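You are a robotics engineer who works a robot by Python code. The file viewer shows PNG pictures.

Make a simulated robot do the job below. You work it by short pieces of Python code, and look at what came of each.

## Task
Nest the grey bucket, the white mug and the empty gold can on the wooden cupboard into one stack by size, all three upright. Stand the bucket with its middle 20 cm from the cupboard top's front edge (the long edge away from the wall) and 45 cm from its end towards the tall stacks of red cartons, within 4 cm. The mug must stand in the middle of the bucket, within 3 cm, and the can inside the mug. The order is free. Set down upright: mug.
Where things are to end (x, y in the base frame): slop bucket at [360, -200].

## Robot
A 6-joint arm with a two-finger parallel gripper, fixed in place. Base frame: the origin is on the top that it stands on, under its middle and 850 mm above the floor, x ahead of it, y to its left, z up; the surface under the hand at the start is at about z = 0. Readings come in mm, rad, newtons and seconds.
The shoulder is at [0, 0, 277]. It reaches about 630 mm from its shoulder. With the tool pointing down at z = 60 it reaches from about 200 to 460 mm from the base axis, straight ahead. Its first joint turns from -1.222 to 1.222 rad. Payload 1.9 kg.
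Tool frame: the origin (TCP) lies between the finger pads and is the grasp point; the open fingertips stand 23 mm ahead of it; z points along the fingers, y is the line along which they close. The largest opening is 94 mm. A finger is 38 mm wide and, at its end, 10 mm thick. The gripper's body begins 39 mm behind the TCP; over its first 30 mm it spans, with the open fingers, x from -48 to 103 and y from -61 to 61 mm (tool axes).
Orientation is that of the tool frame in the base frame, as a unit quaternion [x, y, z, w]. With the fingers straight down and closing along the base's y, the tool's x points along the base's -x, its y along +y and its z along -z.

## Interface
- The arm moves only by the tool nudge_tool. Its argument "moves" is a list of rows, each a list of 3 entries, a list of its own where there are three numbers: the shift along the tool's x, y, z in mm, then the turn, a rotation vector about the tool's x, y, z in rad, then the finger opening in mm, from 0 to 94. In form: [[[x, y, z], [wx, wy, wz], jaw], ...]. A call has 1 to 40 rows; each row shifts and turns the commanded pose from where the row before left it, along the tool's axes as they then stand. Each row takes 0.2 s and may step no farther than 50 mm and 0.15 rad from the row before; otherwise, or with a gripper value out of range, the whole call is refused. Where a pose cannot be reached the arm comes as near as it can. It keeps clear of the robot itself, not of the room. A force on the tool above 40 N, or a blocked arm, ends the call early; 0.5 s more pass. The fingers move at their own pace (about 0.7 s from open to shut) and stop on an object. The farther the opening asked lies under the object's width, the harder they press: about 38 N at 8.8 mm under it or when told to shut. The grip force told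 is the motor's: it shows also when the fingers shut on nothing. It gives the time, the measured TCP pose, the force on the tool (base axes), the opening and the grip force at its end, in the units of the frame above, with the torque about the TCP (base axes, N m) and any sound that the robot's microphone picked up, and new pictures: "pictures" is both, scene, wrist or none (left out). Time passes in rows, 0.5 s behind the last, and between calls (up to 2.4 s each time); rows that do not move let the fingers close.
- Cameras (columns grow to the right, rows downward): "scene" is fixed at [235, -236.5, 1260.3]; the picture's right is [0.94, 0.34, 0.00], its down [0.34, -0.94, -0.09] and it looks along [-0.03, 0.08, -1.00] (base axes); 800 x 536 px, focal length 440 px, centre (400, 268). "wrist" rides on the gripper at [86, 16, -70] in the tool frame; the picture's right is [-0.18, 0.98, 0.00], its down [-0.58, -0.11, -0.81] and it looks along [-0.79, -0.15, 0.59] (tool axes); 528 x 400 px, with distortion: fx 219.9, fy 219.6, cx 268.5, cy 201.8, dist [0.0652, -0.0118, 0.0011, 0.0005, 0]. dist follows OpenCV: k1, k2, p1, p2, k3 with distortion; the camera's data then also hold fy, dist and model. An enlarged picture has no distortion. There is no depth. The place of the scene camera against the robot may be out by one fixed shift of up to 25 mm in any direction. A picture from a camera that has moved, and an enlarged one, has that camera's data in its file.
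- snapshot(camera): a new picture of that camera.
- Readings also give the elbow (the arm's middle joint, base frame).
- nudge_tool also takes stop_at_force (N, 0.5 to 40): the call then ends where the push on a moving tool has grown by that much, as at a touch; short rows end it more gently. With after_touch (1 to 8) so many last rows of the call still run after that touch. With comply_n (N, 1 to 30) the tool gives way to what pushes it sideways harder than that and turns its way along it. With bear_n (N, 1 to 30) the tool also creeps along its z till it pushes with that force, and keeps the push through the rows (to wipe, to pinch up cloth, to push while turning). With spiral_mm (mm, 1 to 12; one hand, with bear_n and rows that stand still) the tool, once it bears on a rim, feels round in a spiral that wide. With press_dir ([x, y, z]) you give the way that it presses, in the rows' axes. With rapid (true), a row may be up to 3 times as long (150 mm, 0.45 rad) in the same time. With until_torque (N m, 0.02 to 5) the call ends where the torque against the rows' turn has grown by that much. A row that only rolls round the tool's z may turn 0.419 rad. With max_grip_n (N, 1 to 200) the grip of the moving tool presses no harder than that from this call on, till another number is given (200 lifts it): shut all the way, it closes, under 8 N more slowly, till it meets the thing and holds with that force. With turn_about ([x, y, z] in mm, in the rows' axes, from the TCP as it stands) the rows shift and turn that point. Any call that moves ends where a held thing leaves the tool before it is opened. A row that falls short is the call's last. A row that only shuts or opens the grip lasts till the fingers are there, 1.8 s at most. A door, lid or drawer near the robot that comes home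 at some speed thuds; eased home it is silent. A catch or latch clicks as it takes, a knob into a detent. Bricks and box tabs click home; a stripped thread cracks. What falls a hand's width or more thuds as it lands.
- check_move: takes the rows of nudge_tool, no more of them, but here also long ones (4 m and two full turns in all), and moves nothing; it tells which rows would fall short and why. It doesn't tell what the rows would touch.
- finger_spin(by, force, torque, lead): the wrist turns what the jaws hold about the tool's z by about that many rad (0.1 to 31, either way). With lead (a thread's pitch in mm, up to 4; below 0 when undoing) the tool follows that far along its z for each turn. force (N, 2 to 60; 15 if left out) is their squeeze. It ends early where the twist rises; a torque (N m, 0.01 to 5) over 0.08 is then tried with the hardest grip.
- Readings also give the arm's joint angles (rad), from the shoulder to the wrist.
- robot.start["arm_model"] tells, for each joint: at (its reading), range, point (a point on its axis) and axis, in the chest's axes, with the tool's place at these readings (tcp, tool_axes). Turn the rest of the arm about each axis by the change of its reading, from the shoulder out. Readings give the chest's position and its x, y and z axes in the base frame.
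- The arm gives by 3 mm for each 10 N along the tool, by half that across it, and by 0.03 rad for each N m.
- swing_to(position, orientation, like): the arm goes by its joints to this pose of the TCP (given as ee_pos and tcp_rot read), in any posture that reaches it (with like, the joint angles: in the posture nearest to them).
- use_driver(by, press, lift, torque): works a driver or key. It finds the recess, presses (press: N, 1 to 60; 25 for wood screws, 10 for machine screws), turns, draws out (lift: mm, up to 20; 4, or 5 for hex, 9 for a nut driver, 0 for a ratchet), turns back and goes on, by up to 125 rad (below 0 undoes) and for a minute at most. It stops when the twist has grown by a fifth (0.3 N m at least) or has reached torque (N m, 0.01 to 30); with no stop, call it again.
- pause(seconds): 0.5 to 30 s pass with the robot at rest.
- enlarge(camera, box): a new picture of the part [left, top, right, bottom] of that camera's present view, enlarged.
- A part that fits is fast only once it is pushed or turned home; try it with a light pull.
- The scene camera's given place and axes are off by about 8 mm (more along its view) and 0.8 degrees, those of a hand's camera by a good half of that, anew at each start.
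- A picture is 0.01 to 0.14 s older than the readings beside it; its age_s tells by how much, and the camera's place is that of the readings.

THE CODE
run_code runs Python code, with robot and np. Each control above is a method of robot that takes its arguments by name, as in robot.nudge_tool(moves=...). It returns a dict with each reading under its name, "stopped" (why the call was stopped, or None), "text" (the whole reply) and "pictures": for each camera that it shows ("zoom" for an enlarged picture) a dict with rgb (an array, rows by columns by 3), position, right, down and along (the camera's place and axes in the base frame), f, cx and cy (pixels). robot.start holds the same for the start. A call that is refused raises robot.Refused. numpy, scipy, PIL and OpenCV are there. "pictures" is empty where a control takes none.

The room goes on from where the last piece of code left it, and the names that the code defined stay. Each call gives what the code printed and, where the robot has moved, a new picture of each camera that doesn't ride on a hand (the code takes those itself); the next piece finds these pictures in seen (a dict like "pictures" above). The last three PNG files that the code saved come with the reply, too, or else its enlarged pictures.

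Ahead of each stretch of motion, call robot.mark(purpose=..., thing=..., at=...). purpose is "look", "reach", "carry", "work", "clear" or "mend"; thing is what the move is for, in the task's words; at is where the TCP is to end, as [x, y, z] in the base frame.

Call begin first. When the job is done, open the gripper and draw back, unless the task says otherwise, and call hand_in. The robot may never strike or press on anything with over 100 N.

Request:
begin()

```text
The code runs in /workdir/runs/start0.
time: 0.0
ee_pos: [302.1, -9.9, 381.2]
tcp_rot: [0.0, 1.0, 0.001, 0.002]
wrist_force: [0.1, 0.1, -0.4]
ft_torque: [-0.01, -0.01, 0.0]
opening: 94.2
grasp_force: 0.3
joint angles: [0.035, 0.309, 0.0, 1.216, -0.649, 1.976, -0.682]
elbow: [100.3, -6.4, 514.2]
chest position: [-0.1, -0.2, 277.8]
chest axes: [[1.0, 0.0002, 0.0], [-0.0002, 1.0, 0.0], [0.0, 0.0, 1.0]]
at 0 s; pictures: scene
```

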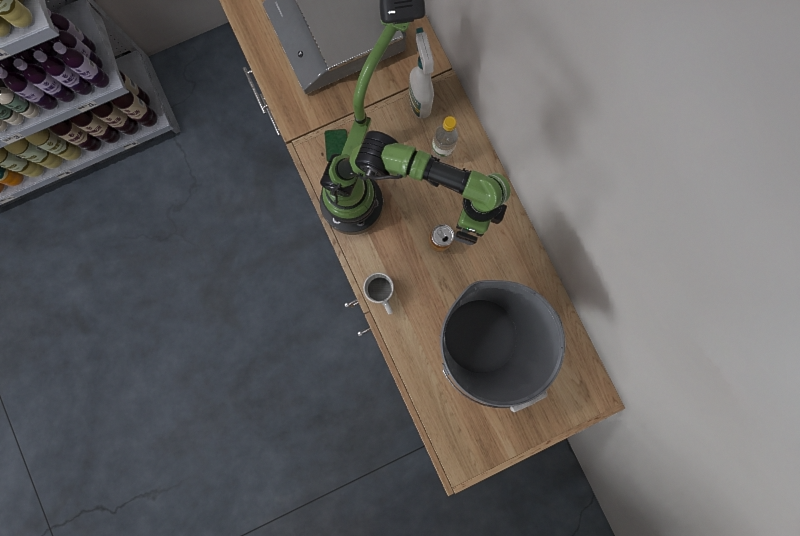

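```python
import json
from PIL import Image
print({k:v for k,v in robot.start.items() if k not in('pictures',)})
sc=robot.start['pictures']['scene']
print({k:v for k,v in sc.items() if k!='rgb'})
w=robot.snapshot(camera='wrist')
w0=w['pictures']['wrist']
print({k:v for k,v in w0.items() if k!='rgb'})
Image.fromarray(w0['rgb']).resize((1056,800),Image.LANCZOS).save('w0.png')
z1=robot.enlarge(camera='scene',box=[420,260,600,430])['pictures']['zoom']
print({k:v for k,v in z1.items() if k!='rgb'},z1['rgb'].shape)
Image.fromarray(z1['rgb']).save('z1.png')
z2=robot.enlarge(camera='scene',box=[340,200,490,330])['pictures']['zoom']
Image.fromarray(z2['rgb']).save('z2.png')
```

```text
{'stopped': None, 'text': 'time: 0.0\nee_pos: [302.1, -9.9, 381.2]\ntcp_rot: [0.0, 1.0, 0.001, 0.002]\nwrist_force: [0.1, 0.1, -0.4]\nft_torque: [-0.01, -0.01, 0.0]\nopening: 94.2\ngrasp_force: 0.3\njoint angles: [0.035, 0.309, 0.0, 1.216, -0.649, 1.976, -0.682]\nelbow: [100.3, -6.4, 514.2]\nchest position: [-0.1, -0.2, 277.8]\nchest axes: [[1.0, 0.0002, 0.0], [-0.0002, 1.0, 0.0], [0.0, 0.0, 1.0]]', 'time': 0.0, 'ee_pos': [302.1, -9.9, 381.2], 'tcp_rot': [0.0, 1.0, 0.001, 0.002], 'wrist_force': [0.1, 0.1, -0.4], 'ft_torque': [-0.01, -0.01, 0.0], 'opening': 94.2, 'grasp_force': 0.3, 'joint angles': [0.035, 0.309, 0.0, 1.216, -0.649, 1.976, -0.682], 'elbow': [100.3, -6.4, 514.2], 'chest position': [-0.1, -0.2, 277.8], 'chest axes': [[1.0, 0.0002, 0.0], [-0.0002, 1.0, 0.0], [0.0, 0.0, 1.0]], 'arm_model': {'at': [0.03421, 0.3084, 0.0, 1.21597, -0.64839, 1.97589, -0.68295], 'range': [[-1.18682, 1.18682], [-1.46608, 2.05949], [0.0, 0.0], [0.03491, 2.56563], [-2.86234, 2.86234], [-2.86234, 2.86234], [-3.00197, 3.00197]], 'point': [[0.0, 0.0, -107.0], [0.0, 0.0, 0.0], [23.4, -0.8, 73.7], [101.3, -3.5, 238.1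], [164.9, -5.6, 265.4], [302.3, -10.3, 271.8], [302.3, -10.3, 211.8]], 'axis': [[0.0, 0.0, -1.0], [0.0342, 0.9994, 0.0], [0.0, 0.0, 0.0], [0.0342, 0.9994, 0.0], [0.9983, -0.0342, 0.0464], [0.5472, 0.6719, -0.4992], [0.001, 0.0006, -1.0]], 'slides': [False, False, False, False, False, False, False], 'tcp': [302.4, -10.2, 104.8], 'tool_axes': [[-1.0, 0.0003, -0.001], [0.0003, 1.0, 0.0006], [0.001, 0.0006, -1.0]]}}
{'position': array([ 235. , -236.5, 1260.3]), 'right': array([0.9394, 0.3427, 0.    ]), 'down': array([ 0.3413, -0.9356, -0.0897]), 'along': array([-0.0307,  0.0843, -0.996 ]), 'f': 440.0, 'cx': 400.0, 'cy': 268.0, 'age_s': 0.08}
{'position': array([215.7,   6.4, 450.9]), 'right': array([0.1853, 0.9827, 0.0013]), 'down': array([ 0.5803, -0.1104,  0.8069]), 'along': array([ 0.7931, -0.1487, -0.5907]), 'f': 219.9, 'cx': 268.5, 'cy': 201.8, 'fy': 219.6, 'dist': array([ 0.0652, -0.0118,  0.0011,  0.0005,  0.    ]), 'model': 'radial', 'age_s': 0.043}
{'position': array([ 235. , -236.5, 1260.3]), 'right': array([0.9394, 0.3427, 0.    ]), 'down': array([ 0.3413, -0.9356, -0.0897]), 'along': array([-0.0307,  0.0843, -0.996 ]), 'f': 1387.2, 'cx': 53.2, 'cy': 25.2, 'age_s': 0.08} (536, 800, 3)
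at 0 s; pictures: w0.png, z1.png, z2.png
```

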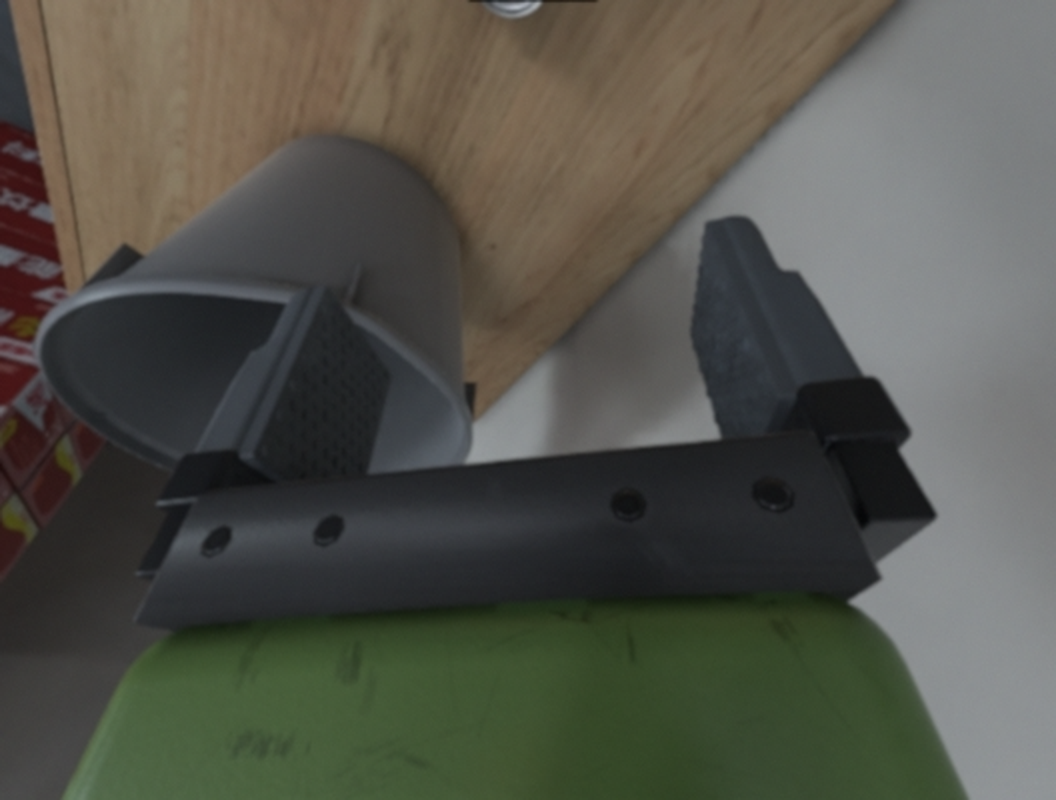

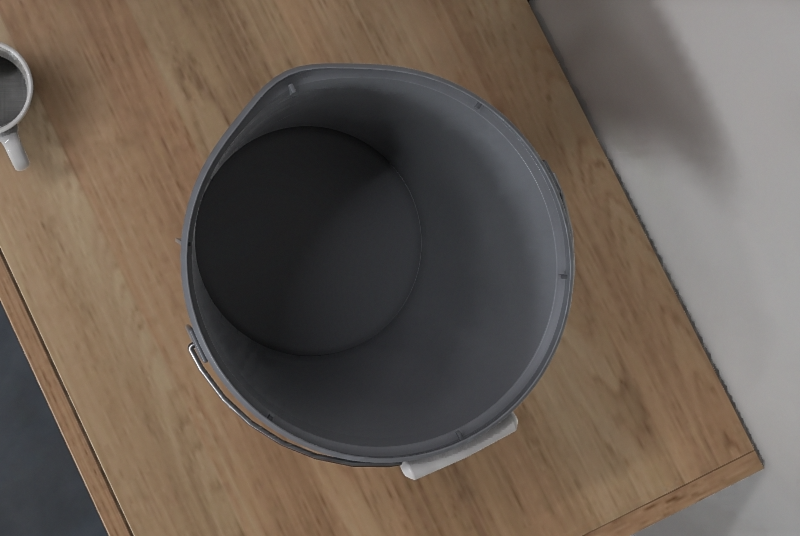

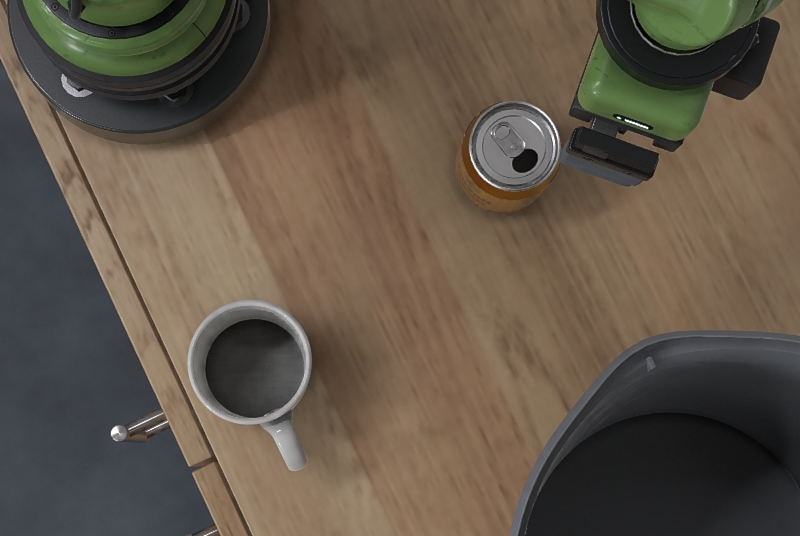

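```python
import cv2
from scipy.spatial.transform import Rotation as Rot
def ray(c,u,v):
    if 'dist' in c:
        K=np.array([[c['f'],0,c['cx']],[0,c['fy'],c['cy']],[0,0,1]])
        p=cv2.undistortPoints(np.array([[[u,v]]],float),K,np.array(c['dist']))[0,0]
    else: p=((u-c['cx'])/c['f'],(v-c['cy'])/c['f'])
    d=np.array(c['along'])+p[0]*np.array(c['right'])+p[1]*np.array(c['down'])
    return np.array(c['position']),d/np.linalg.norm(d)
def atz(c,u,v,z):
    o,d=ray(c,u,v); return o+d*(z-o[2])/d[2]
def proj(c,P):
    P=np.atleast_2d(P)-np.array(c['position'])
    x=P@np.array(c['right']);y=P@np.array(c['down']);z=P@np.array(c['along'])
    x=x/z;y=y/z
    if 'dist' in c:
        k1,k2,p1,p2,k3=c['dist'];r2=x*x+y*y;g=1+k1*r2+k2*r2**2
        x,y=x*g+2*p1*x*y+p2*(r2+2*x*x),y*g+p1*(r2+2*y*y)+2*p2*x*y
    return np.c_[c['cx']+c['f']*x,c['cy']+c.get('fy',c['f'])*y]
for n,p in dict(frontend=(449,496),backend=(624,407),front2=(287,144),back2=(454,69),base=(351,204)).items(): print(n,atz(sc,*p,0))
print('bucket bottom',atz(z1,309,241,0),atz(z1,422,241,0),atz(z1,309,127,0),atz(z1,309,355,0))
for h in (200,250,280): print(h,atz(z1,378,265,h),atz(z1,574,265,h))
z3=robot.enlarge(camera='scene',box=[350,260,410,320])['pictures']['zoom']
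z4=robot.enlarge(camera='scene',box=[415,210,475,265])['pictures']['zoom']
z5=robot.enlarge(camera='scene',box=[280,0,540,260])['pictures']['zoom']
for n,z in dict(z3=z3,z4=z4,z5=z5).items(): Image.fromarray(z['rgb']).save(n+'.png'); print(z['f'],z['cx'],z['cy'])
```

```text
frontend [ 538.16718619 -674.55637546    0.        ]
backend [ 918.29064606 -281.77600996    0.        ]
front2 [-242.96051861  101.00631534    0.        ]
back2 [142.96616632 488.34674734   0.        ]
base [-2.14606302 -2.86151135  0.        ]
bucket bottom [ 479.10992808 -234.07014548    0.        ] [ 574.60087012 -199.23435046    0.        ] [ 4.45646910e+02 -1.37400527e+02  2.27373675e-13] [ 512.08800016 -329.33882803    0.        ]
200 [ 495.22637009 -233.55822101  200.        ] [ 634.35861831 -182.80175788  200.        ]
250 [ 482.95501434 -233.69694491  250.        ] [ 615.52627755 -185.33397716  250.        ]
280 [ 475.59220089 -233.78017925  280.        ] [ 604.22687309 -186.85330873  280.        ]
3930.5 578.7 71.5
4287.8 -38.5 565.2
907.0 379.4 552.5
at 0 s; pictures: z3.png, z4.png, z5.png
```

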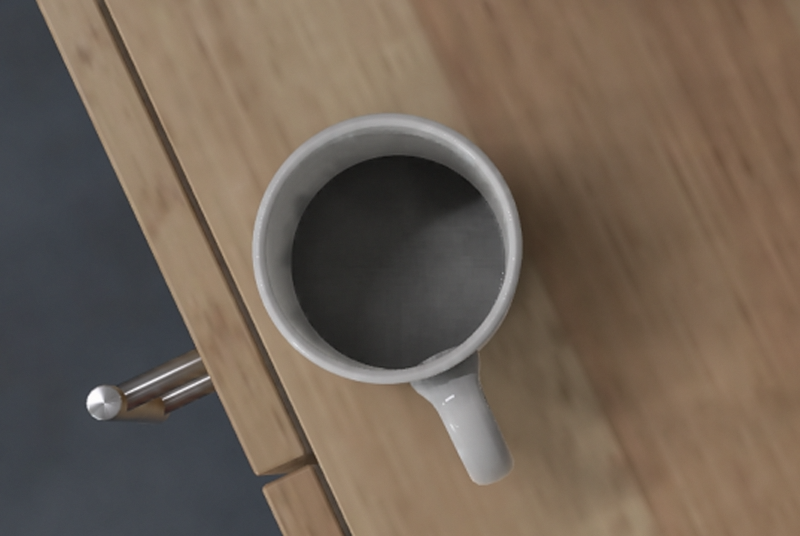

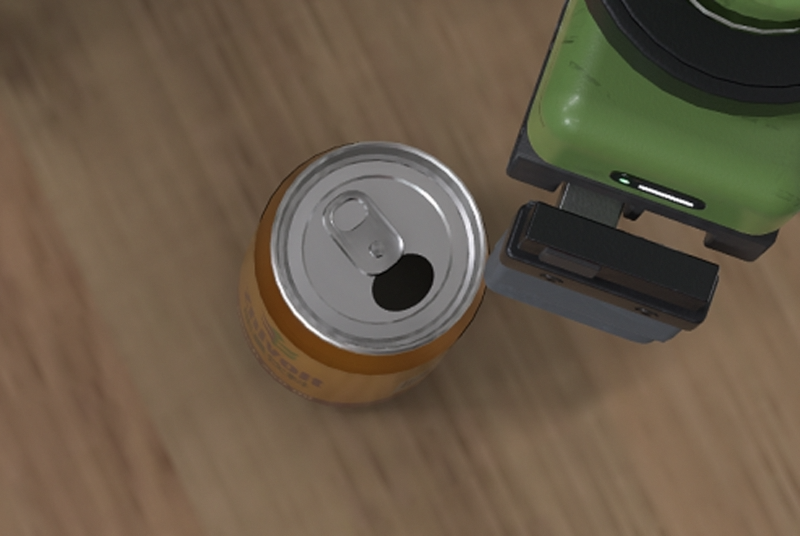

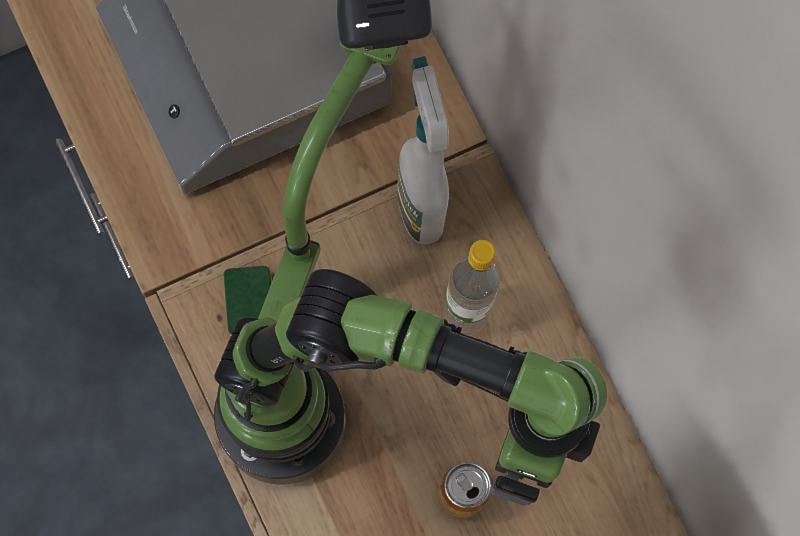

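```python
from scipy.optimize import least_squares
from scipy.ndimage import map_coordinates, gaussian_filter
def edge_circle(img,c,r,w,sign,angs=None,ch=None,s=1.0):
    g=img.astype(float)@(np.array(ch) if ch is not None else np.ones(3)/3); g=gaussian_filter(g,s)
    pts=[]
    for a in (np.radians(np.arange(0,360,4)) if angs is None else np.radians(angs)):
        rr=np.arange(r-w,r+w,0.25)
        v=map_coordinates(g,[c[1]+rr*np.sin(a),c[0]+rr*np.cos(a)],order=1)
        d=np.gradient(v); d=np.abs(d) if sign==0 else d*sign
        k=np.argmax(d); pts.append([c[0]+rr[k]*np.cos(a),c[1]+rr[k]*np.sin(a)])
    return np.array(pts)
def fitc(P):
    f=lambda x:np.hypot(P[:,0]-x[0],P[:,1]-x[1])-x[2]
    r=least_squares(f,[*P[:,:2].mean(0),np.ptp(P[:,0])/2],loss='cauchy',f_scale=0.5); return r.x.round(1),np.median(abs(r.fun)).round(2)
mo=edge_circle(z3['rgb'],(388,248),134,6,-1,ch=[0,0,1])
mb=edge_circle(z3['rgb'],(399,262),107,6,1)
ct=edge_circle(z4['rgb'],(378,248),107,6,1,ch=[1,0,-1])
bb=edge_circle(z1['rgb'],(309,241),114,5,1)
bo=edge_circle(z1['rgb'],(378,265),196,8,1,ch=[1,0,-1],angs=np.r_[np.arange(-70,45,3),np.arange(90,200,3)])
for n,c,p,zs in [('mug top',z3,mo,(80,95,110)),('mug floor',z3,mb,(6,)),('can top',z4,ct,(100,115,125)),('b floor',z1,bb,(4,)),('b rim',z1,bo,(240,255,270))]:
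    for z in zs: print(n,z,fitc(np.array([atz(c,*q,z) for q in p])))
am=robot.start['arm_model'];CH=np.array([0,0,277.3])
def fk(q,allT=False):
    T=np.eye(4);Ts=[]
    for i in range(7):
        a=np.array(am['axis'][i]);p=np.array(am['point'][i])+CH
        M=np.eye(4)
        if np.linalg.norm(a)>0:
            R=Rot.from_rotvec(a/np.linalg.norm(a)*(q[i]-am['at'][i])).as_matrix();M[:3,:3]=R;M[:3,3]=p-R@p
        T=T@M;Ts.append(T)
    P=T[:3,:3]@(np.array(am['tcp'])+CH)+T[:3,3];R=T[:3,:3]@np.array(am['tool_axes']).T
    return (P,R,Ts) if allT else (P,R)
z6=robot.enlarge(camera='scene',box=[300,160,400,245])['pictures']['zoom']
z7=robot.enlarge(camera='scene',box=[400,140,530,260])['pictures']['zoom']
z8=robot.enlarge(camera='wrist',box=[0,0,300,260])['pictures']['zoom']
for n,z in dict(z6=z6,z7=z7,z8=z8).items(): Image.fromarray(z['rgb']).save(n+'.png'); print(z['f'],z['cx'],z['cy'],z['rgb'].shape)
```

```text
mug top 80 (array([ 162.8, -206.3,   40.6]), np.float64(0.07))
mug top 95 (array([ 163.7, -206.7,   40.1]), np.float64(0.07))
mug top 110 (array([ 164.6, -207.1,   39.6]), np.float64(0.07))
mug floor 6 (array([ 162.9, -207.2,   34.1]), np.float64(0.12))
can top 100 (array([276.2, -17.4,  29.5]), np.float64(0.05))
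can top 115 (array([275.7, -20.2,  29.1]), np.float64(0.05))
can top 125 (array([275.3, -22.1,  28.9]), np.float64(0.05))
b floor 4 (array([ 478.1, -233.4,  102.7]), np.float64(0.4))
b rim 240 (array([ 483.7, -231.2,  142.9]), np.float64(0.35))
b rim 255 (array([ 480. , -231.3,  140.8]), np.float64(0.35))
b rim 270 (array([ 476.3, -231.3,  138.7]), np.float64(0.35))
2774.5 715.3 681.0 (536, 800, 3)
1965.3 109.7 571.7 (536, 800, 3)
348.4 406.5 307.4 (399, 528, 3)
at 0 s; pictures: z6.png, z7.png, z8.png
```

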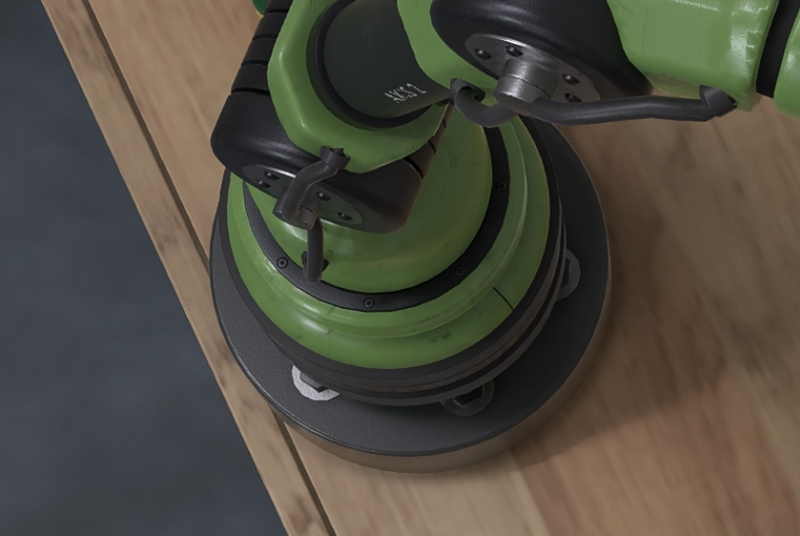

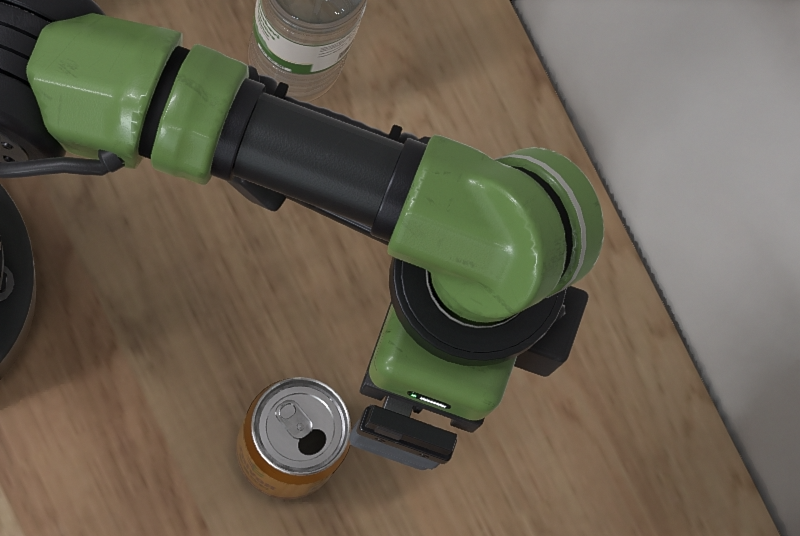

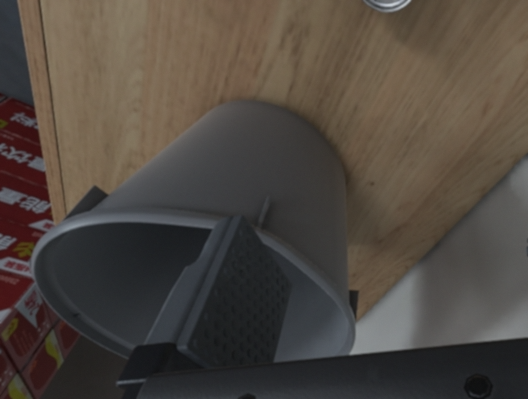

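```python
P=np.array([(211,270),(218,320),(245,378),(290,422),(350,449),(410,455),(470,447),(530,416),(580,362),(606,300),(611,255),(603,198),(575,142)])
for z in (30,50,60): print('plate',z,fitc(np.array([atz(z6,*q,z) for q in P])))
def circ(x,y,z,r,n=120):
    a=np.linspace(0,2*np.pi,n);return np.c_[x+r*np.cos(a),y+r*np.sin(a),np.full(n,z)]
def overlay(c,curves,name,s=2,gain=1.0,crop=None):
    im=cv2.resize(np.clip(c['rgb']*gain,0,255).astype(np.uint8),None,fx=s,fy=s,interpolation=cv2.INTER_CUBIC)
    for C in curves:
        C=np.atleast_2d(C);C=C[(C-np.array(c['position']))@np.array(c['along'])>10]
        if len(C)==0: continue
        for u,v in proj(c,C):
            if abs(u)<5000 and abs(v)<5000: cv2.circle(im,(int(round((u+.5)*s-.5)),int(round((v+.5)*s-.5))),1,(0,255,255),-1)
    if crop: im=im[crop[1]*s:crop[3]*s,crop[0]*s:crop[2]*s]
    Image.fromarray(im).save(name)
def line(a,b,n=100): return np.linspace(a,b,n)
def toolpts(st,P): return np.array(st['ee_pos'])+Rot.from_quat(st['tcp_rot']).apply(P)
def fingers(st):
    h=st['opening']/2;o=[]
    for s in(-1,1):
        o+=[line([-19,s*h,23],[19,s*h,23],15),line([19,s*h,23],[19,s*h,-39],20),line([-19,s*h,23],[-19,s*h,-39],20)]
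    return toolpts(st,np.vstack(o))
overlay(w0,[circ(478,-232,263,139.5),circ(478,-233,0,104),circ(275.7,-20.2,115,29,30),line([538,-674.5,0],[-243,101,0]),line([918,-282,0],[143,488,0]),fingers(robot.start)],'o1.png',gain=1.4)
overlay(z7,[fingers(robot.start),toolpts(robot.start,line([0,0,0],[0,0,-167],10))],'o2.png',gain=1.4)
# rectified table views
def rect(c,x0,x1,y0,y1,z=0,res=1):
    X,Y=np.meshgrid(np.arange(x0,x1,res),np.arange(y1,y0,-res));uv=proj(c,np.c_[X.ravel(),Y.ravel(),np.full(X.size,z)]).astype(np.float32)
    return cv2.remap(c['rgb'],uv[:,0].reshape(X.shape),uv[:,1].reshape(X.shape),cv2.INTER_CUBIC)
z9=robot.enlarge(camera='scene',box=[330,170,630,400])['pictures']['zoom']
Image.fromarray(np.hstack([rect(z9,200,800,-550,200),rect(w0,200,800,-550,200)])).save('o3.png')
```

```text
plate 30 (array([ 0.9,  1. , 91.6]), np.float64(0.12))
plate 50 (array([ 4.8, -2.9, 90.1]), np.float64(0.12))
plate 60 (array([ 6.7, -4.8, 89.3]), np.float64(0.12))
at 0 s; pictures: o1.png, o2.png, o3.png
```

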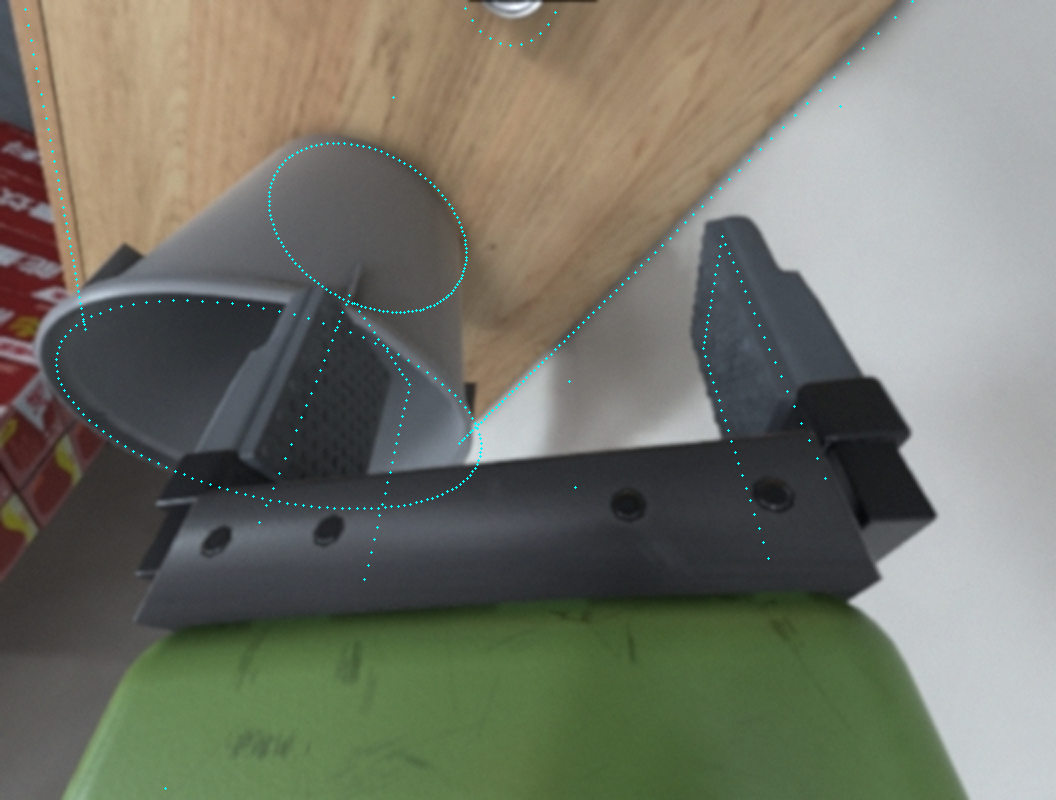

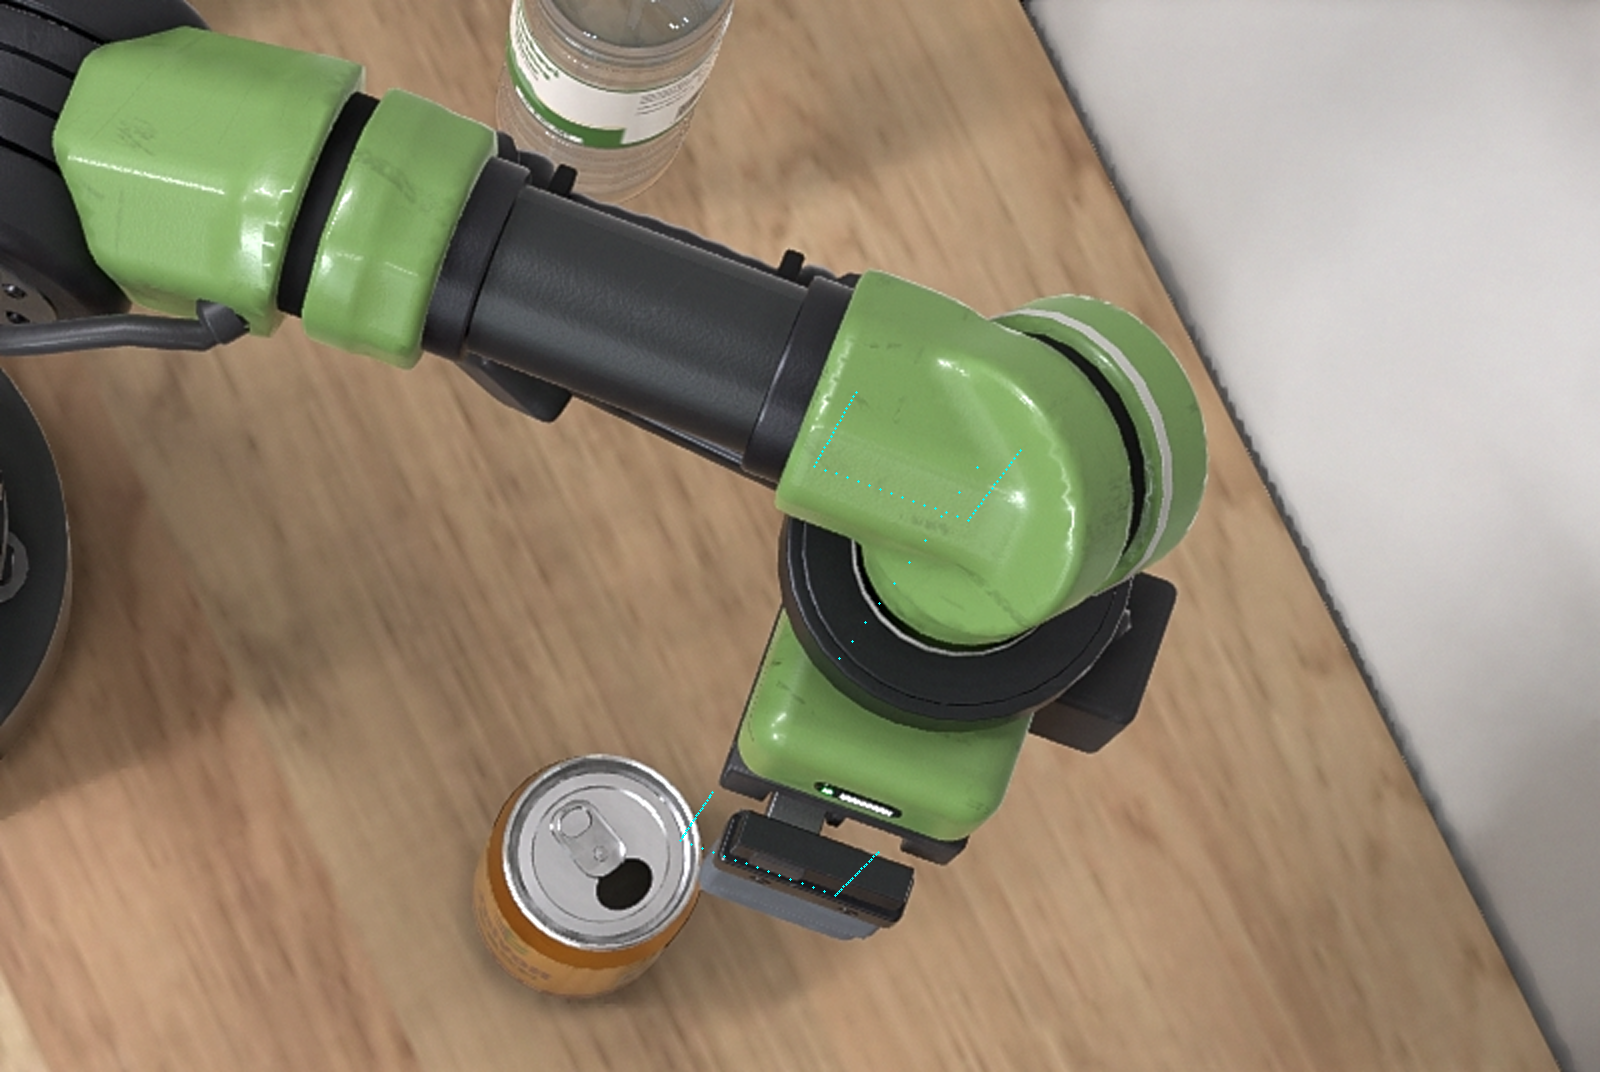

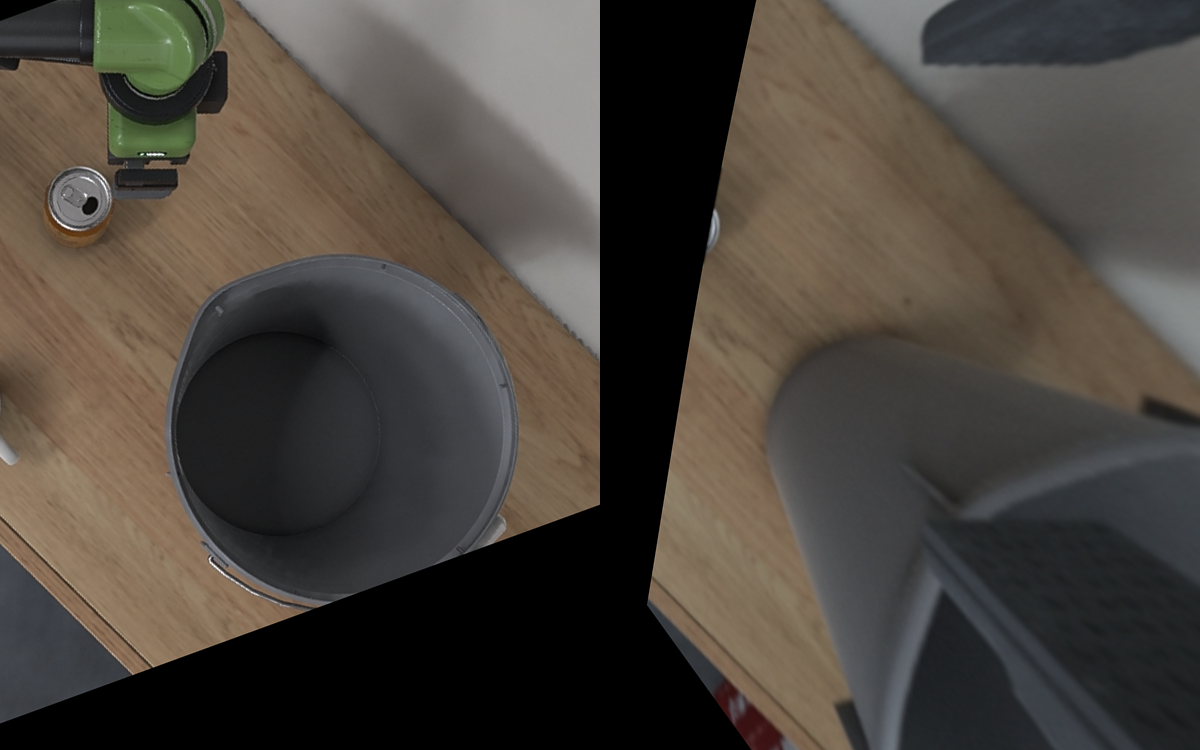

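```python
fl=robot.enlarge(camera='wrist',box=[110,130,230,250])['pictures']['zoom']
fr=robot.enlarge(camera='wrist',box=[310,95,440,230])['pictures']['zoom']
fb=robot.enlarge(camera='wrist',box=[50,90,480,330])['pictures']['zoom']
for n,z in dict(fl=fl,fr=fr,fb=fb).items(): overlay(z,[fingers(robot.start)],n+'.png',gain=1.8); print({k:v for k,v in z.items() if k!='rgb'})
```

```text
{'position': array([215.7,   6.4, 450.9]), 'right': array([0.1853, 0.9827, 0.0013]), 'down': array([ 0.5803, -0.1104,  0.8069]), 'along': array([ 0.7931, -0.1487, -0.5907]), 'f': 735.8, 'cx': 585.9, 'cy': 238.6, 'age_s': 0.043}
{'position': array([215.7,   6.4, 450.9]), 'right': array([0.1853, 0.9827, 0.0013]), 'down': array([ 0.5803, -0.1104,  0.8069]), 'along': array([ 0.7931, -0.1487, -0.5907]), 'f': 657.7, 'cx': -44.8, 'cy': 315.1, 'age_s': 0.043}
{'position': array([215.7,   6.4, 450.9]), 'right': array([0.1853, 0.9827, 0.0013]), 'down': array([ 0.5803, -0.1104,  0.8069]), 'along': array([ 0.7931, -0.1487, -0.5907]), 'f': 282.9, 'cx': 268.2, 'cy': 189.7, 'age_s': 0.043}
at 0 s; pictures: fl.png, fr.png, fb.png
```

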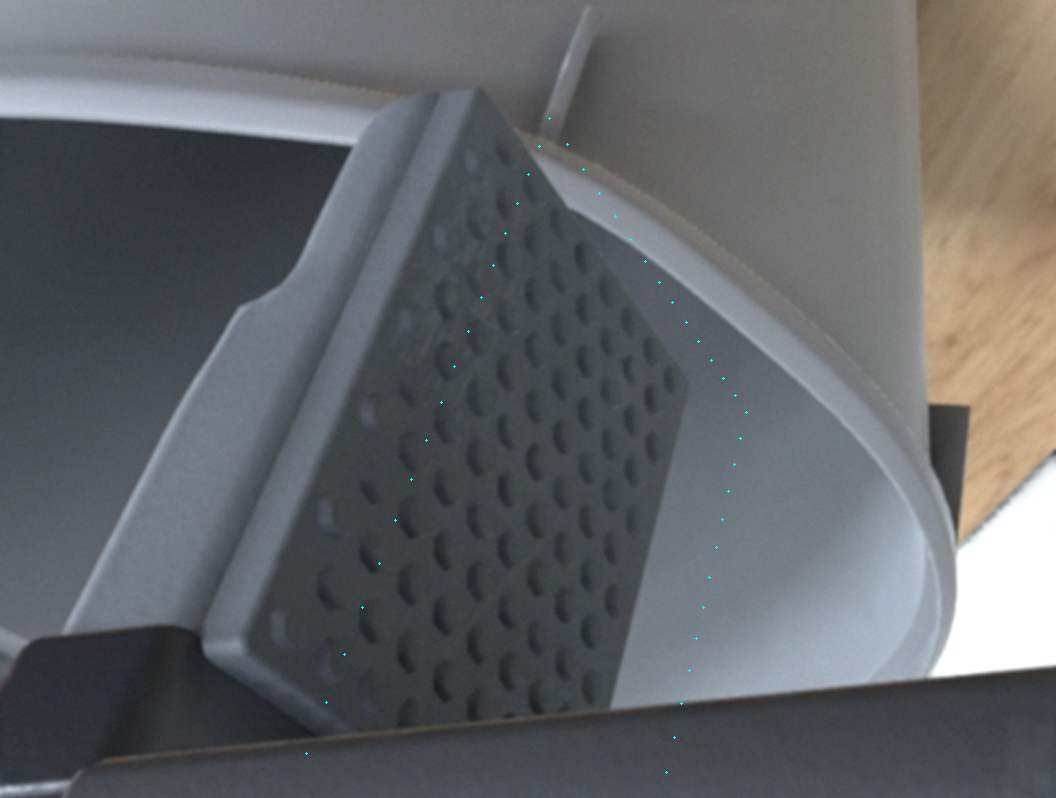

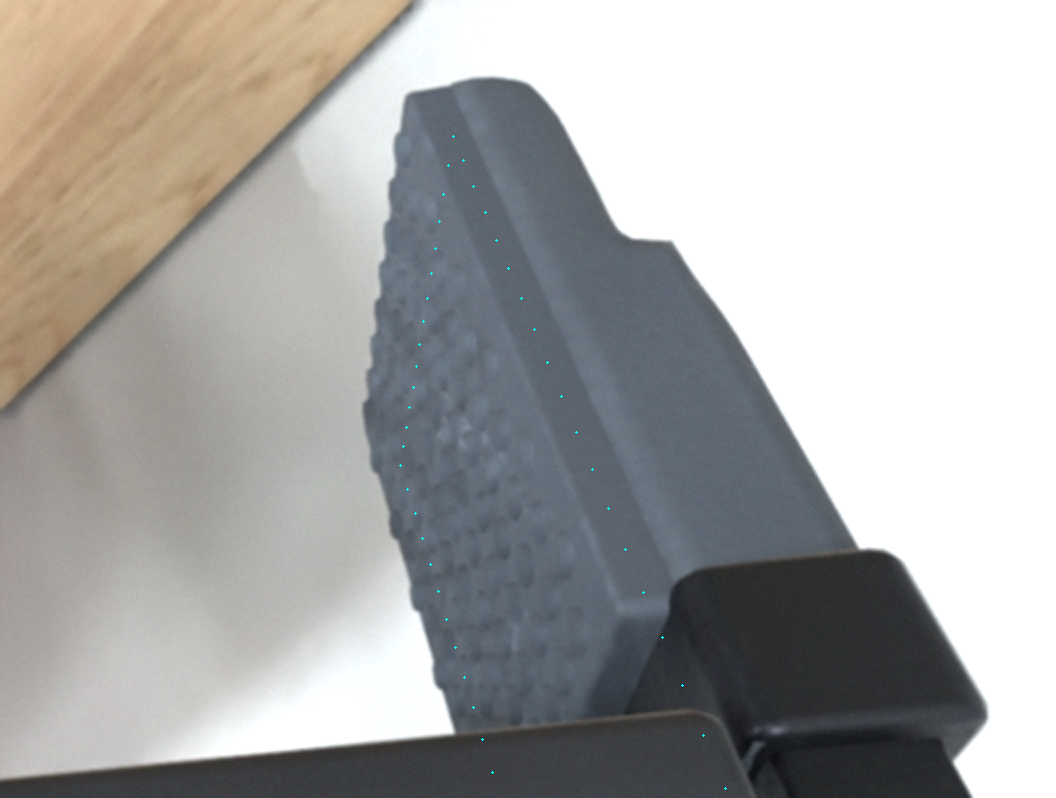

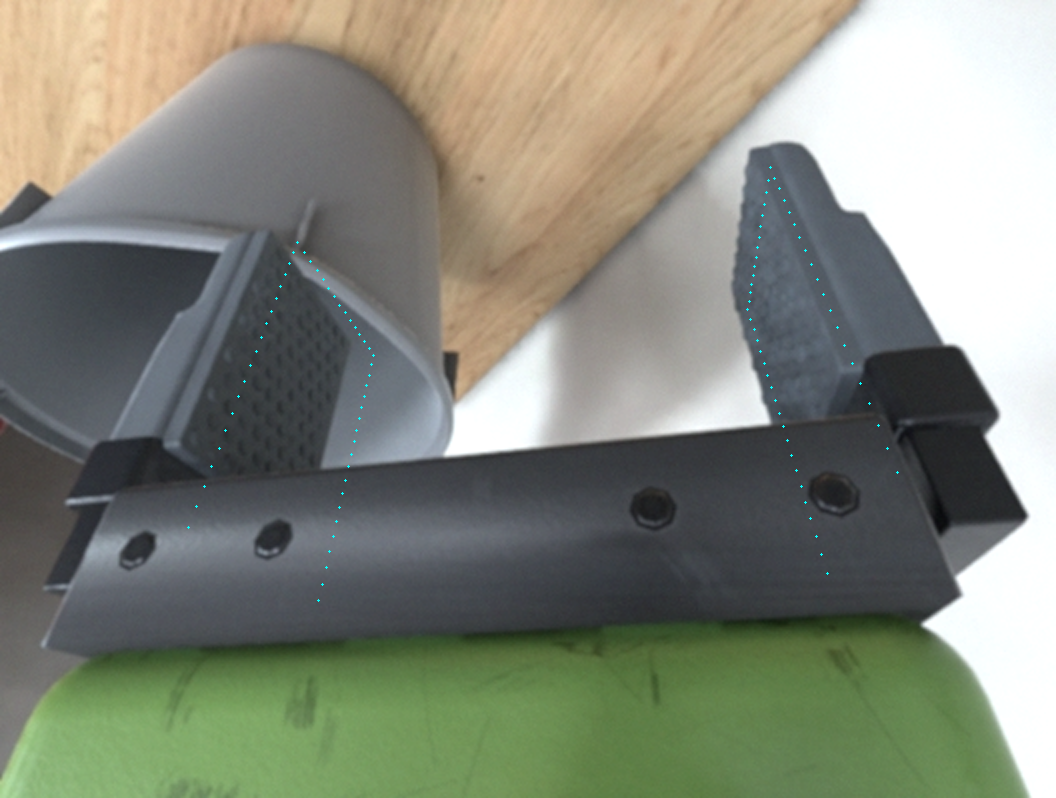

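```python
R0=Rot.from_quat(robot.start['tcp_rot']).as_matrix();P0=np.array(robot.start['ee_pos'])
Cp=R0.T@(w0['position']-P0);CR=R0.T@np.c_[w0['right'],w0['down'],w0['along']]
print(Cp,CR.T)
def toolcam(c,e):
    R=Rot.from_rotvec(e[3:6]).as_matrix()@CR;d=dict(c);d.update(position=Cp+e[:3],right=R[:,0],down=R[:,1],along=R[:,2]);return d
def wcam(c,e):
    Rc=np.c_[c['right'],c['down'],c['along']];Rt=Rc@np.linalg.inv(CR)
    R=Rt@Rot.from_rotvec(e[3:6]).as_matrix()@CR;d=dict(c);d.update(position=np.array(c['position'])+Rt@e[:3],right=R[:,0],down=R[:,1],along=R[:,2]);return d
def finger_res(e,g):
    h,wx,zt,zr,xs,zs,y1,y2,yb,za,zb=g;r=[]
    for c,uv,P in [(fl,(483,86),(wx,-h,zt)),(fl,(690,383),(-wx,-h,zt)),(fl,(243,648),(wx,-h,zr)),(fr,(406,94),(wx,h,zt)),(fr,(368,416),(-wx,h,zt)),(fr,(620,612),(wx,h,zr)),
      (fb,(137,550),(xs,-y1,zs)),(fb,(273,539),(xs,-y2,zs)),(fb,(654,508),(xs,y2,zs)),(fb,(834,493),(xs,y1,zs)),(fb,(116,492),(xs,-yb,za)),(fb,(879,413),(xs,yb,za)),(fb,(42,646),(xs,-yb,zb)),(fb,(962,593),(xs,yb,zb))]:
        r+=list((proj(toolcam(c,e),np.array(P))[0]-(np.array(uv)/2-.25))/(c['f']/300))
    r+=[(h-47.4)/.5,(wx-18.5)/.7,(zt-22.7)/.7]+list(e[:3]/4)+list(e[3:6]/.007)
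    return np.array(r)
r=least_squares(lambda x:finger_res(x[:6],x[6:]),np.r_[np.zeros(6),47,19,23,-15,25,-45,40,22,45,-39,-55],x_scale='jac')
print(r.x.round(3),r.fun.round(1),np.sqrt(np.diag(np.linalg.inv(r.jac.T@r.jac))).round(3))
E=r.x[:6];G=r.x[6:]
c=wcam(w0,E)
for z in(100,115,122):print(z,atz(c,257,9,z))
overlay(c,[circ(470,-232,263,139.5),circ(470,-233,0,104),circ(267,-20.2,115,29,30),line([538,-674.5,0],[-243,101,0]),line([918,-282,0],[143,488,0]),fingers(robot.start)],'o1.png',gain=1.4)

# motion helpers
def Rdown(yaw,pitch=0,roll=0):
    return (Rot.from_euler('z',yaw,degrees=True)*Rot.from_quat([0,1,0,0])*Rot.from_euler('yx',[pitch,roll],degrees=True))
cmd=dict(P=P0.copy(),R=Rot.from_quat(robot.start['tcp_rot']),jaw=94)
from scipy.interpolate import PchipInterpolator
from scipy.spatial.transform import Slerp
def plan(wps,step=35,astep=0.12,n=None):
    Ps=[cmd['P']]+[np.array(w[0],float) for w in wps];Rs=[cmd['R']];J=[cmd['jaw']]
    for w in wps:
        Rs.append(w[1] if len(w)>1 and w[1] is not None else Rs[-1]);J.append(w[2] if len(w)>2 else J[-1])
    s=np.r_[0,np.cumsum([max(np.linalg.norm(Ps[i+1]-Ps[i])/step,(Rs[i].inv()*Rs[i+1]).magnitude()/astep,1e-3) for i in range(len(wps))])]
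    n=n or max(1,int(np.ceil(s[-1]+0.8)))
    wgt=np.ones(n)
    if n>2: wgt[0]=wgt[-1]=0.6
    t=np.clip(np.cumsum(wgt)/wgt.sum()*s[-1],0,s[-1])
    return list(zip(PchipInterpolator(s,np.array(Ps))(t),Slerp(s,Rot.concatenate(Rs))(t),np.interp(t,s,J)))
def rows_of(path):
    P,R=cmd['P'],cmd['R'];rows=[]
    for p,r,j in path:
        rows.append([R.inv().apply(p-P).tolist(),(R.inv()*r).as_rotvec().tolist(),float(j)]);P,R=p,r
    return rows
def run(path,**k):
    global st
    st=robot.nudge_tool(moves=rows_of(path),**k)
    if st['stopped']: cmd.update(P=np.array(st['ee_pos']),R=Rot.from_quat(st['tcp_rot']),jaw=path[-1][2])
    else: cmd.update(P=path[-1][0],R=path[-1][1],jaw=path[-1][2])
    print('stopped:',st['stopped']);print(st['text']);return st
print(robot.check_move(moves=rows_of(plan([((266,-20,185),Rdown(-4))])))['text'])
```

```text
[ 86.1205754   16.4397123  -70.01230144] [[-0.18529979  0.98269989  0.0014066 ]
 [-0.58352338 -0.10878831 -0.80479154]
 [-0.79073146 -0.14988427  0.59356908]]
[-4.2860e+00  3.2830e+00 -2.0040e+00 -9.0000e-03  2.0000e-03  3.0000e-03
  4.7504e+01  1.8130e+01  2.2761e+01 -2.8340e+01  2.6106e+01 -4.8004e+01
  3.8896e+01  2.1400e+01  4.6044e+01 -3.9630e+01 -5.8087e+01] [-0.   0.3 -0.5 -0.8  0.4  0.3 -0.  -0.6 -0.4  1.2  0.2 -0.2  0.3  0.3
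 -0.2  0.2 -0.2 -0.2  0.2 -0.2 -0.1 -0.6  1.   0.1  0.  -0.1 -0.8  0.4
  0.2 -0.5  0.1 -1.1  0.8 -0.5 -1.2  0.3  0.4] [0.921 0.469 1.281 0.002 0.005 0.003 0.463 0.298 0.69  0.937 0.72  1.065
 0.559 0.337 0.64  1.042 1.113]
100 [300.34214062 -16.63536702 100.        ]
115 [296.92654386 -15.51697819 115.        ]
122 [295.3325987 -14.9950634 122.       ]
every row is in reach
at 0 s; pictures: scene, o1.png
```

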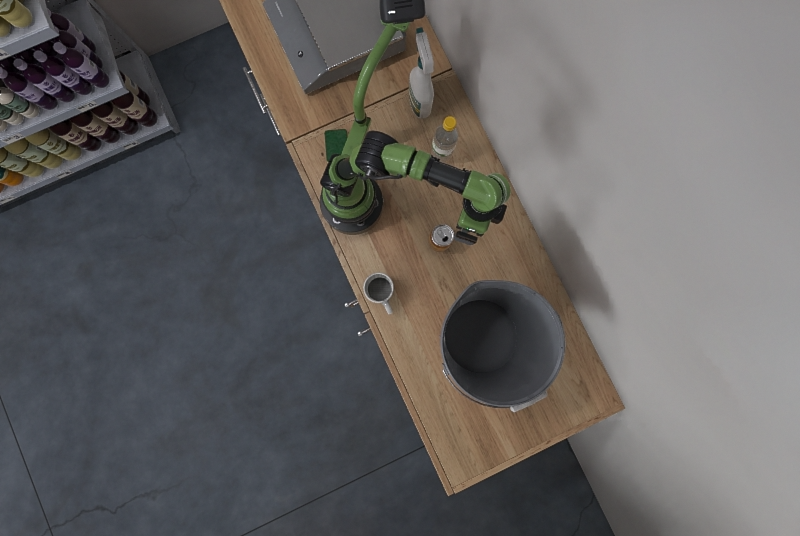

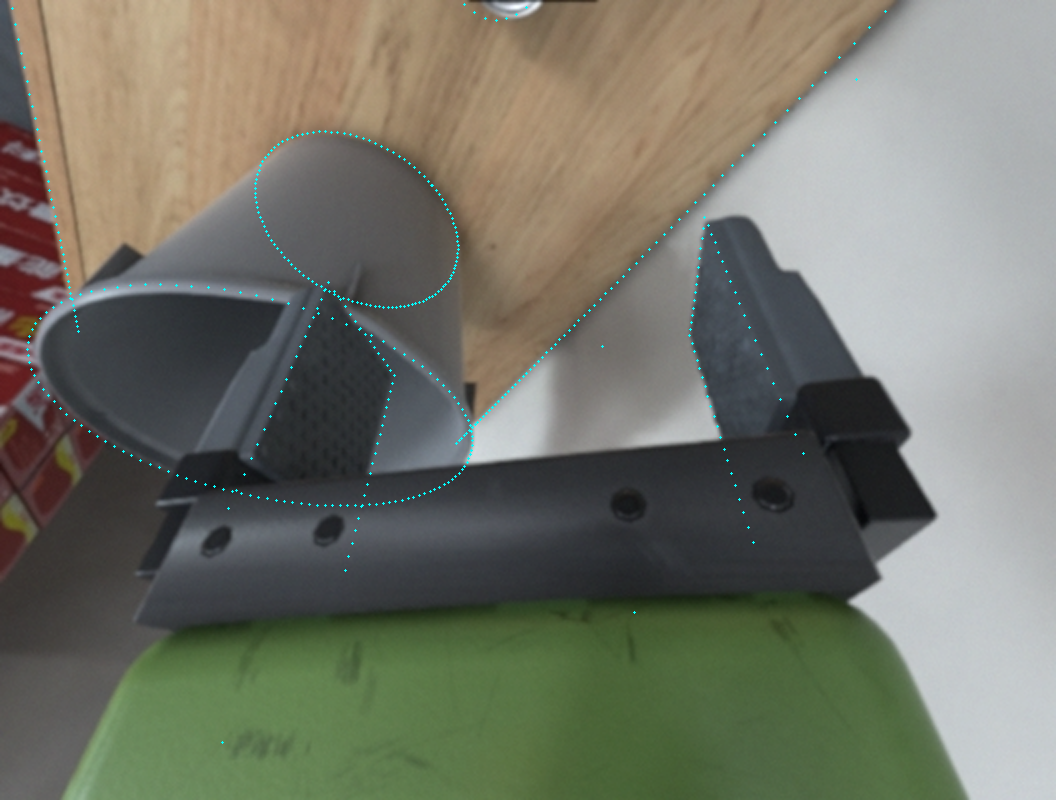

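```python
robot.mark(purpose='reach',thing='empty gold can',at=[268,-13,95])
p=plan([((268,-13,172),Rdown(-45))])
print(robot.check_move(moves=rows_of(p))['text'])
s1=run(p,pictures='wrist')
w1=robot.snapshot(camera='wrist')['pictures']['wrist']
overlay(wcam(w1,E),[circ(268,-13,95,29,40),circ(157,-203,83,40,40),circ(473,-228,263,139.5),circ(473,-228,0,104)],'o1.png',gain=1.3)
```

```text
every row is in reach
stopped: None
time: 2.2
ee_pos: [266.2, -12.7, 171.9]
tcp_rot: [0.383, 0.924, -0.001, -0.002]
wrist_force: [-0.4, 0.8, 0.9]
ft_torque: [-0.03, -0.02, -0.03]
opening: 94.2
grasp_force: 0.1
joint angles: [0.047, 0.466, 0.0, 2.101, -0.175, 0.672, 0.565]
elbow: [136.7, -9.0, 497.7]
joints allow a turn about the tool's z of: [2.443, -3.491]
chest position: [-0.1, -0.2, 277.8]
chest axes: [[1.0, 0.0, 0.0], [0.0, 1.0, 0.0], [0.0, 0.0, 1.0]]
at 2 s; pictures: scene, o1.png
```

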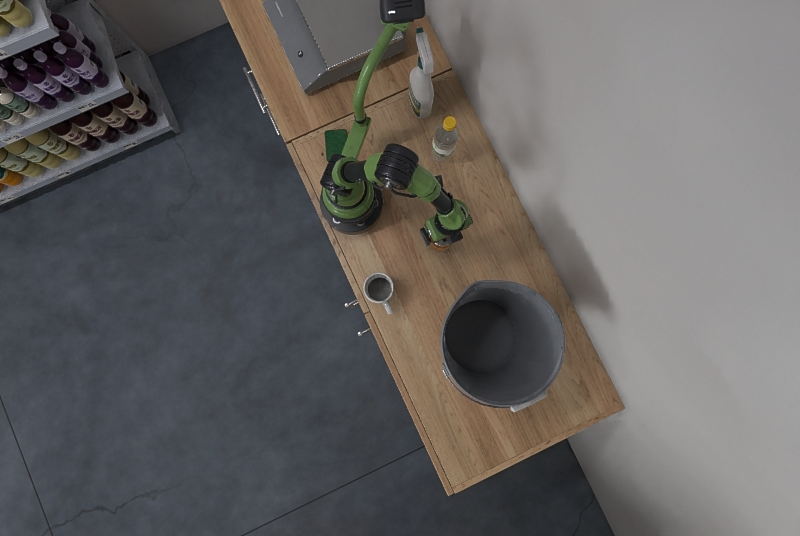

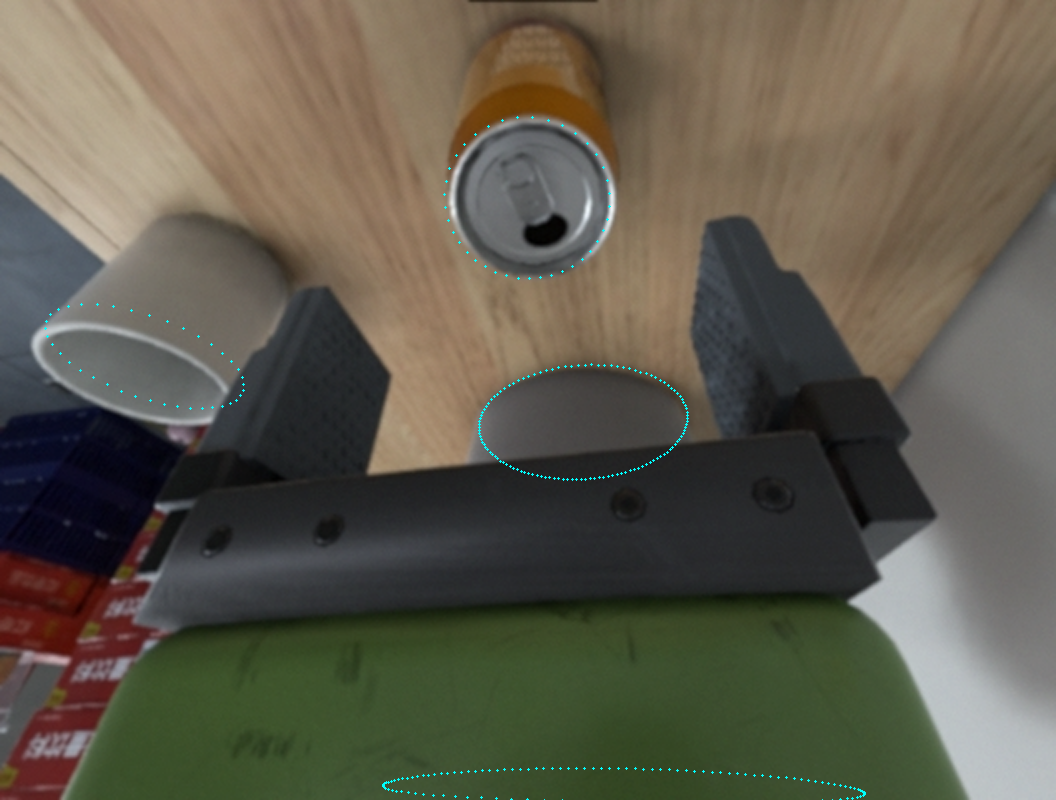

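```python
a1=robot.enlarge(camera='wrist',box=[200,0,340,150])['pictures']['zoom']
a2=robot.enlarge(camera='wrist',box=[5,95,160,225])['pictures']['zoom']
a3=robot.enlarge(camera='scene',box=[390,165,500,260])['pictures']['zoom']
for n,z in dict(a1=a1,a2=a2).items(): overlay(z,[],n+'.png',gain=1.4); print({k:v for k,v in z.items() if k!='rgb'})
overlay(a3,[fingers(s1)],'a3.png',gain=1.5)
```

```text
{'position': array([216.7,  60.5, 242.8]), 'right': array([ 0.8249,  0.5652, -0.0033]), 'down': array([ 0.3371, -0.4875,  0.8054]), 'along': array([ 0.4536, -0.6655, -0.5928]), 'f': 615.5, 'cx': 259.9, 'cy': 543.0, 'age_s': 0.048}
{'position': array([216.7,  60.5, 242.8]), 'right': array([ 0.8249,  0.5652, -0.0033]), 'down': array([ 0.3371, -0.4875,  0.8054]), 'along': array([ 0.4536, -0.6655, -0.5928]), 'f': 690.1, 'cx': 805.2, 'cy': 327.4, 'age_s': 0.048}
at 2 s; pictures: a1.png, a2.png, a3.png
```

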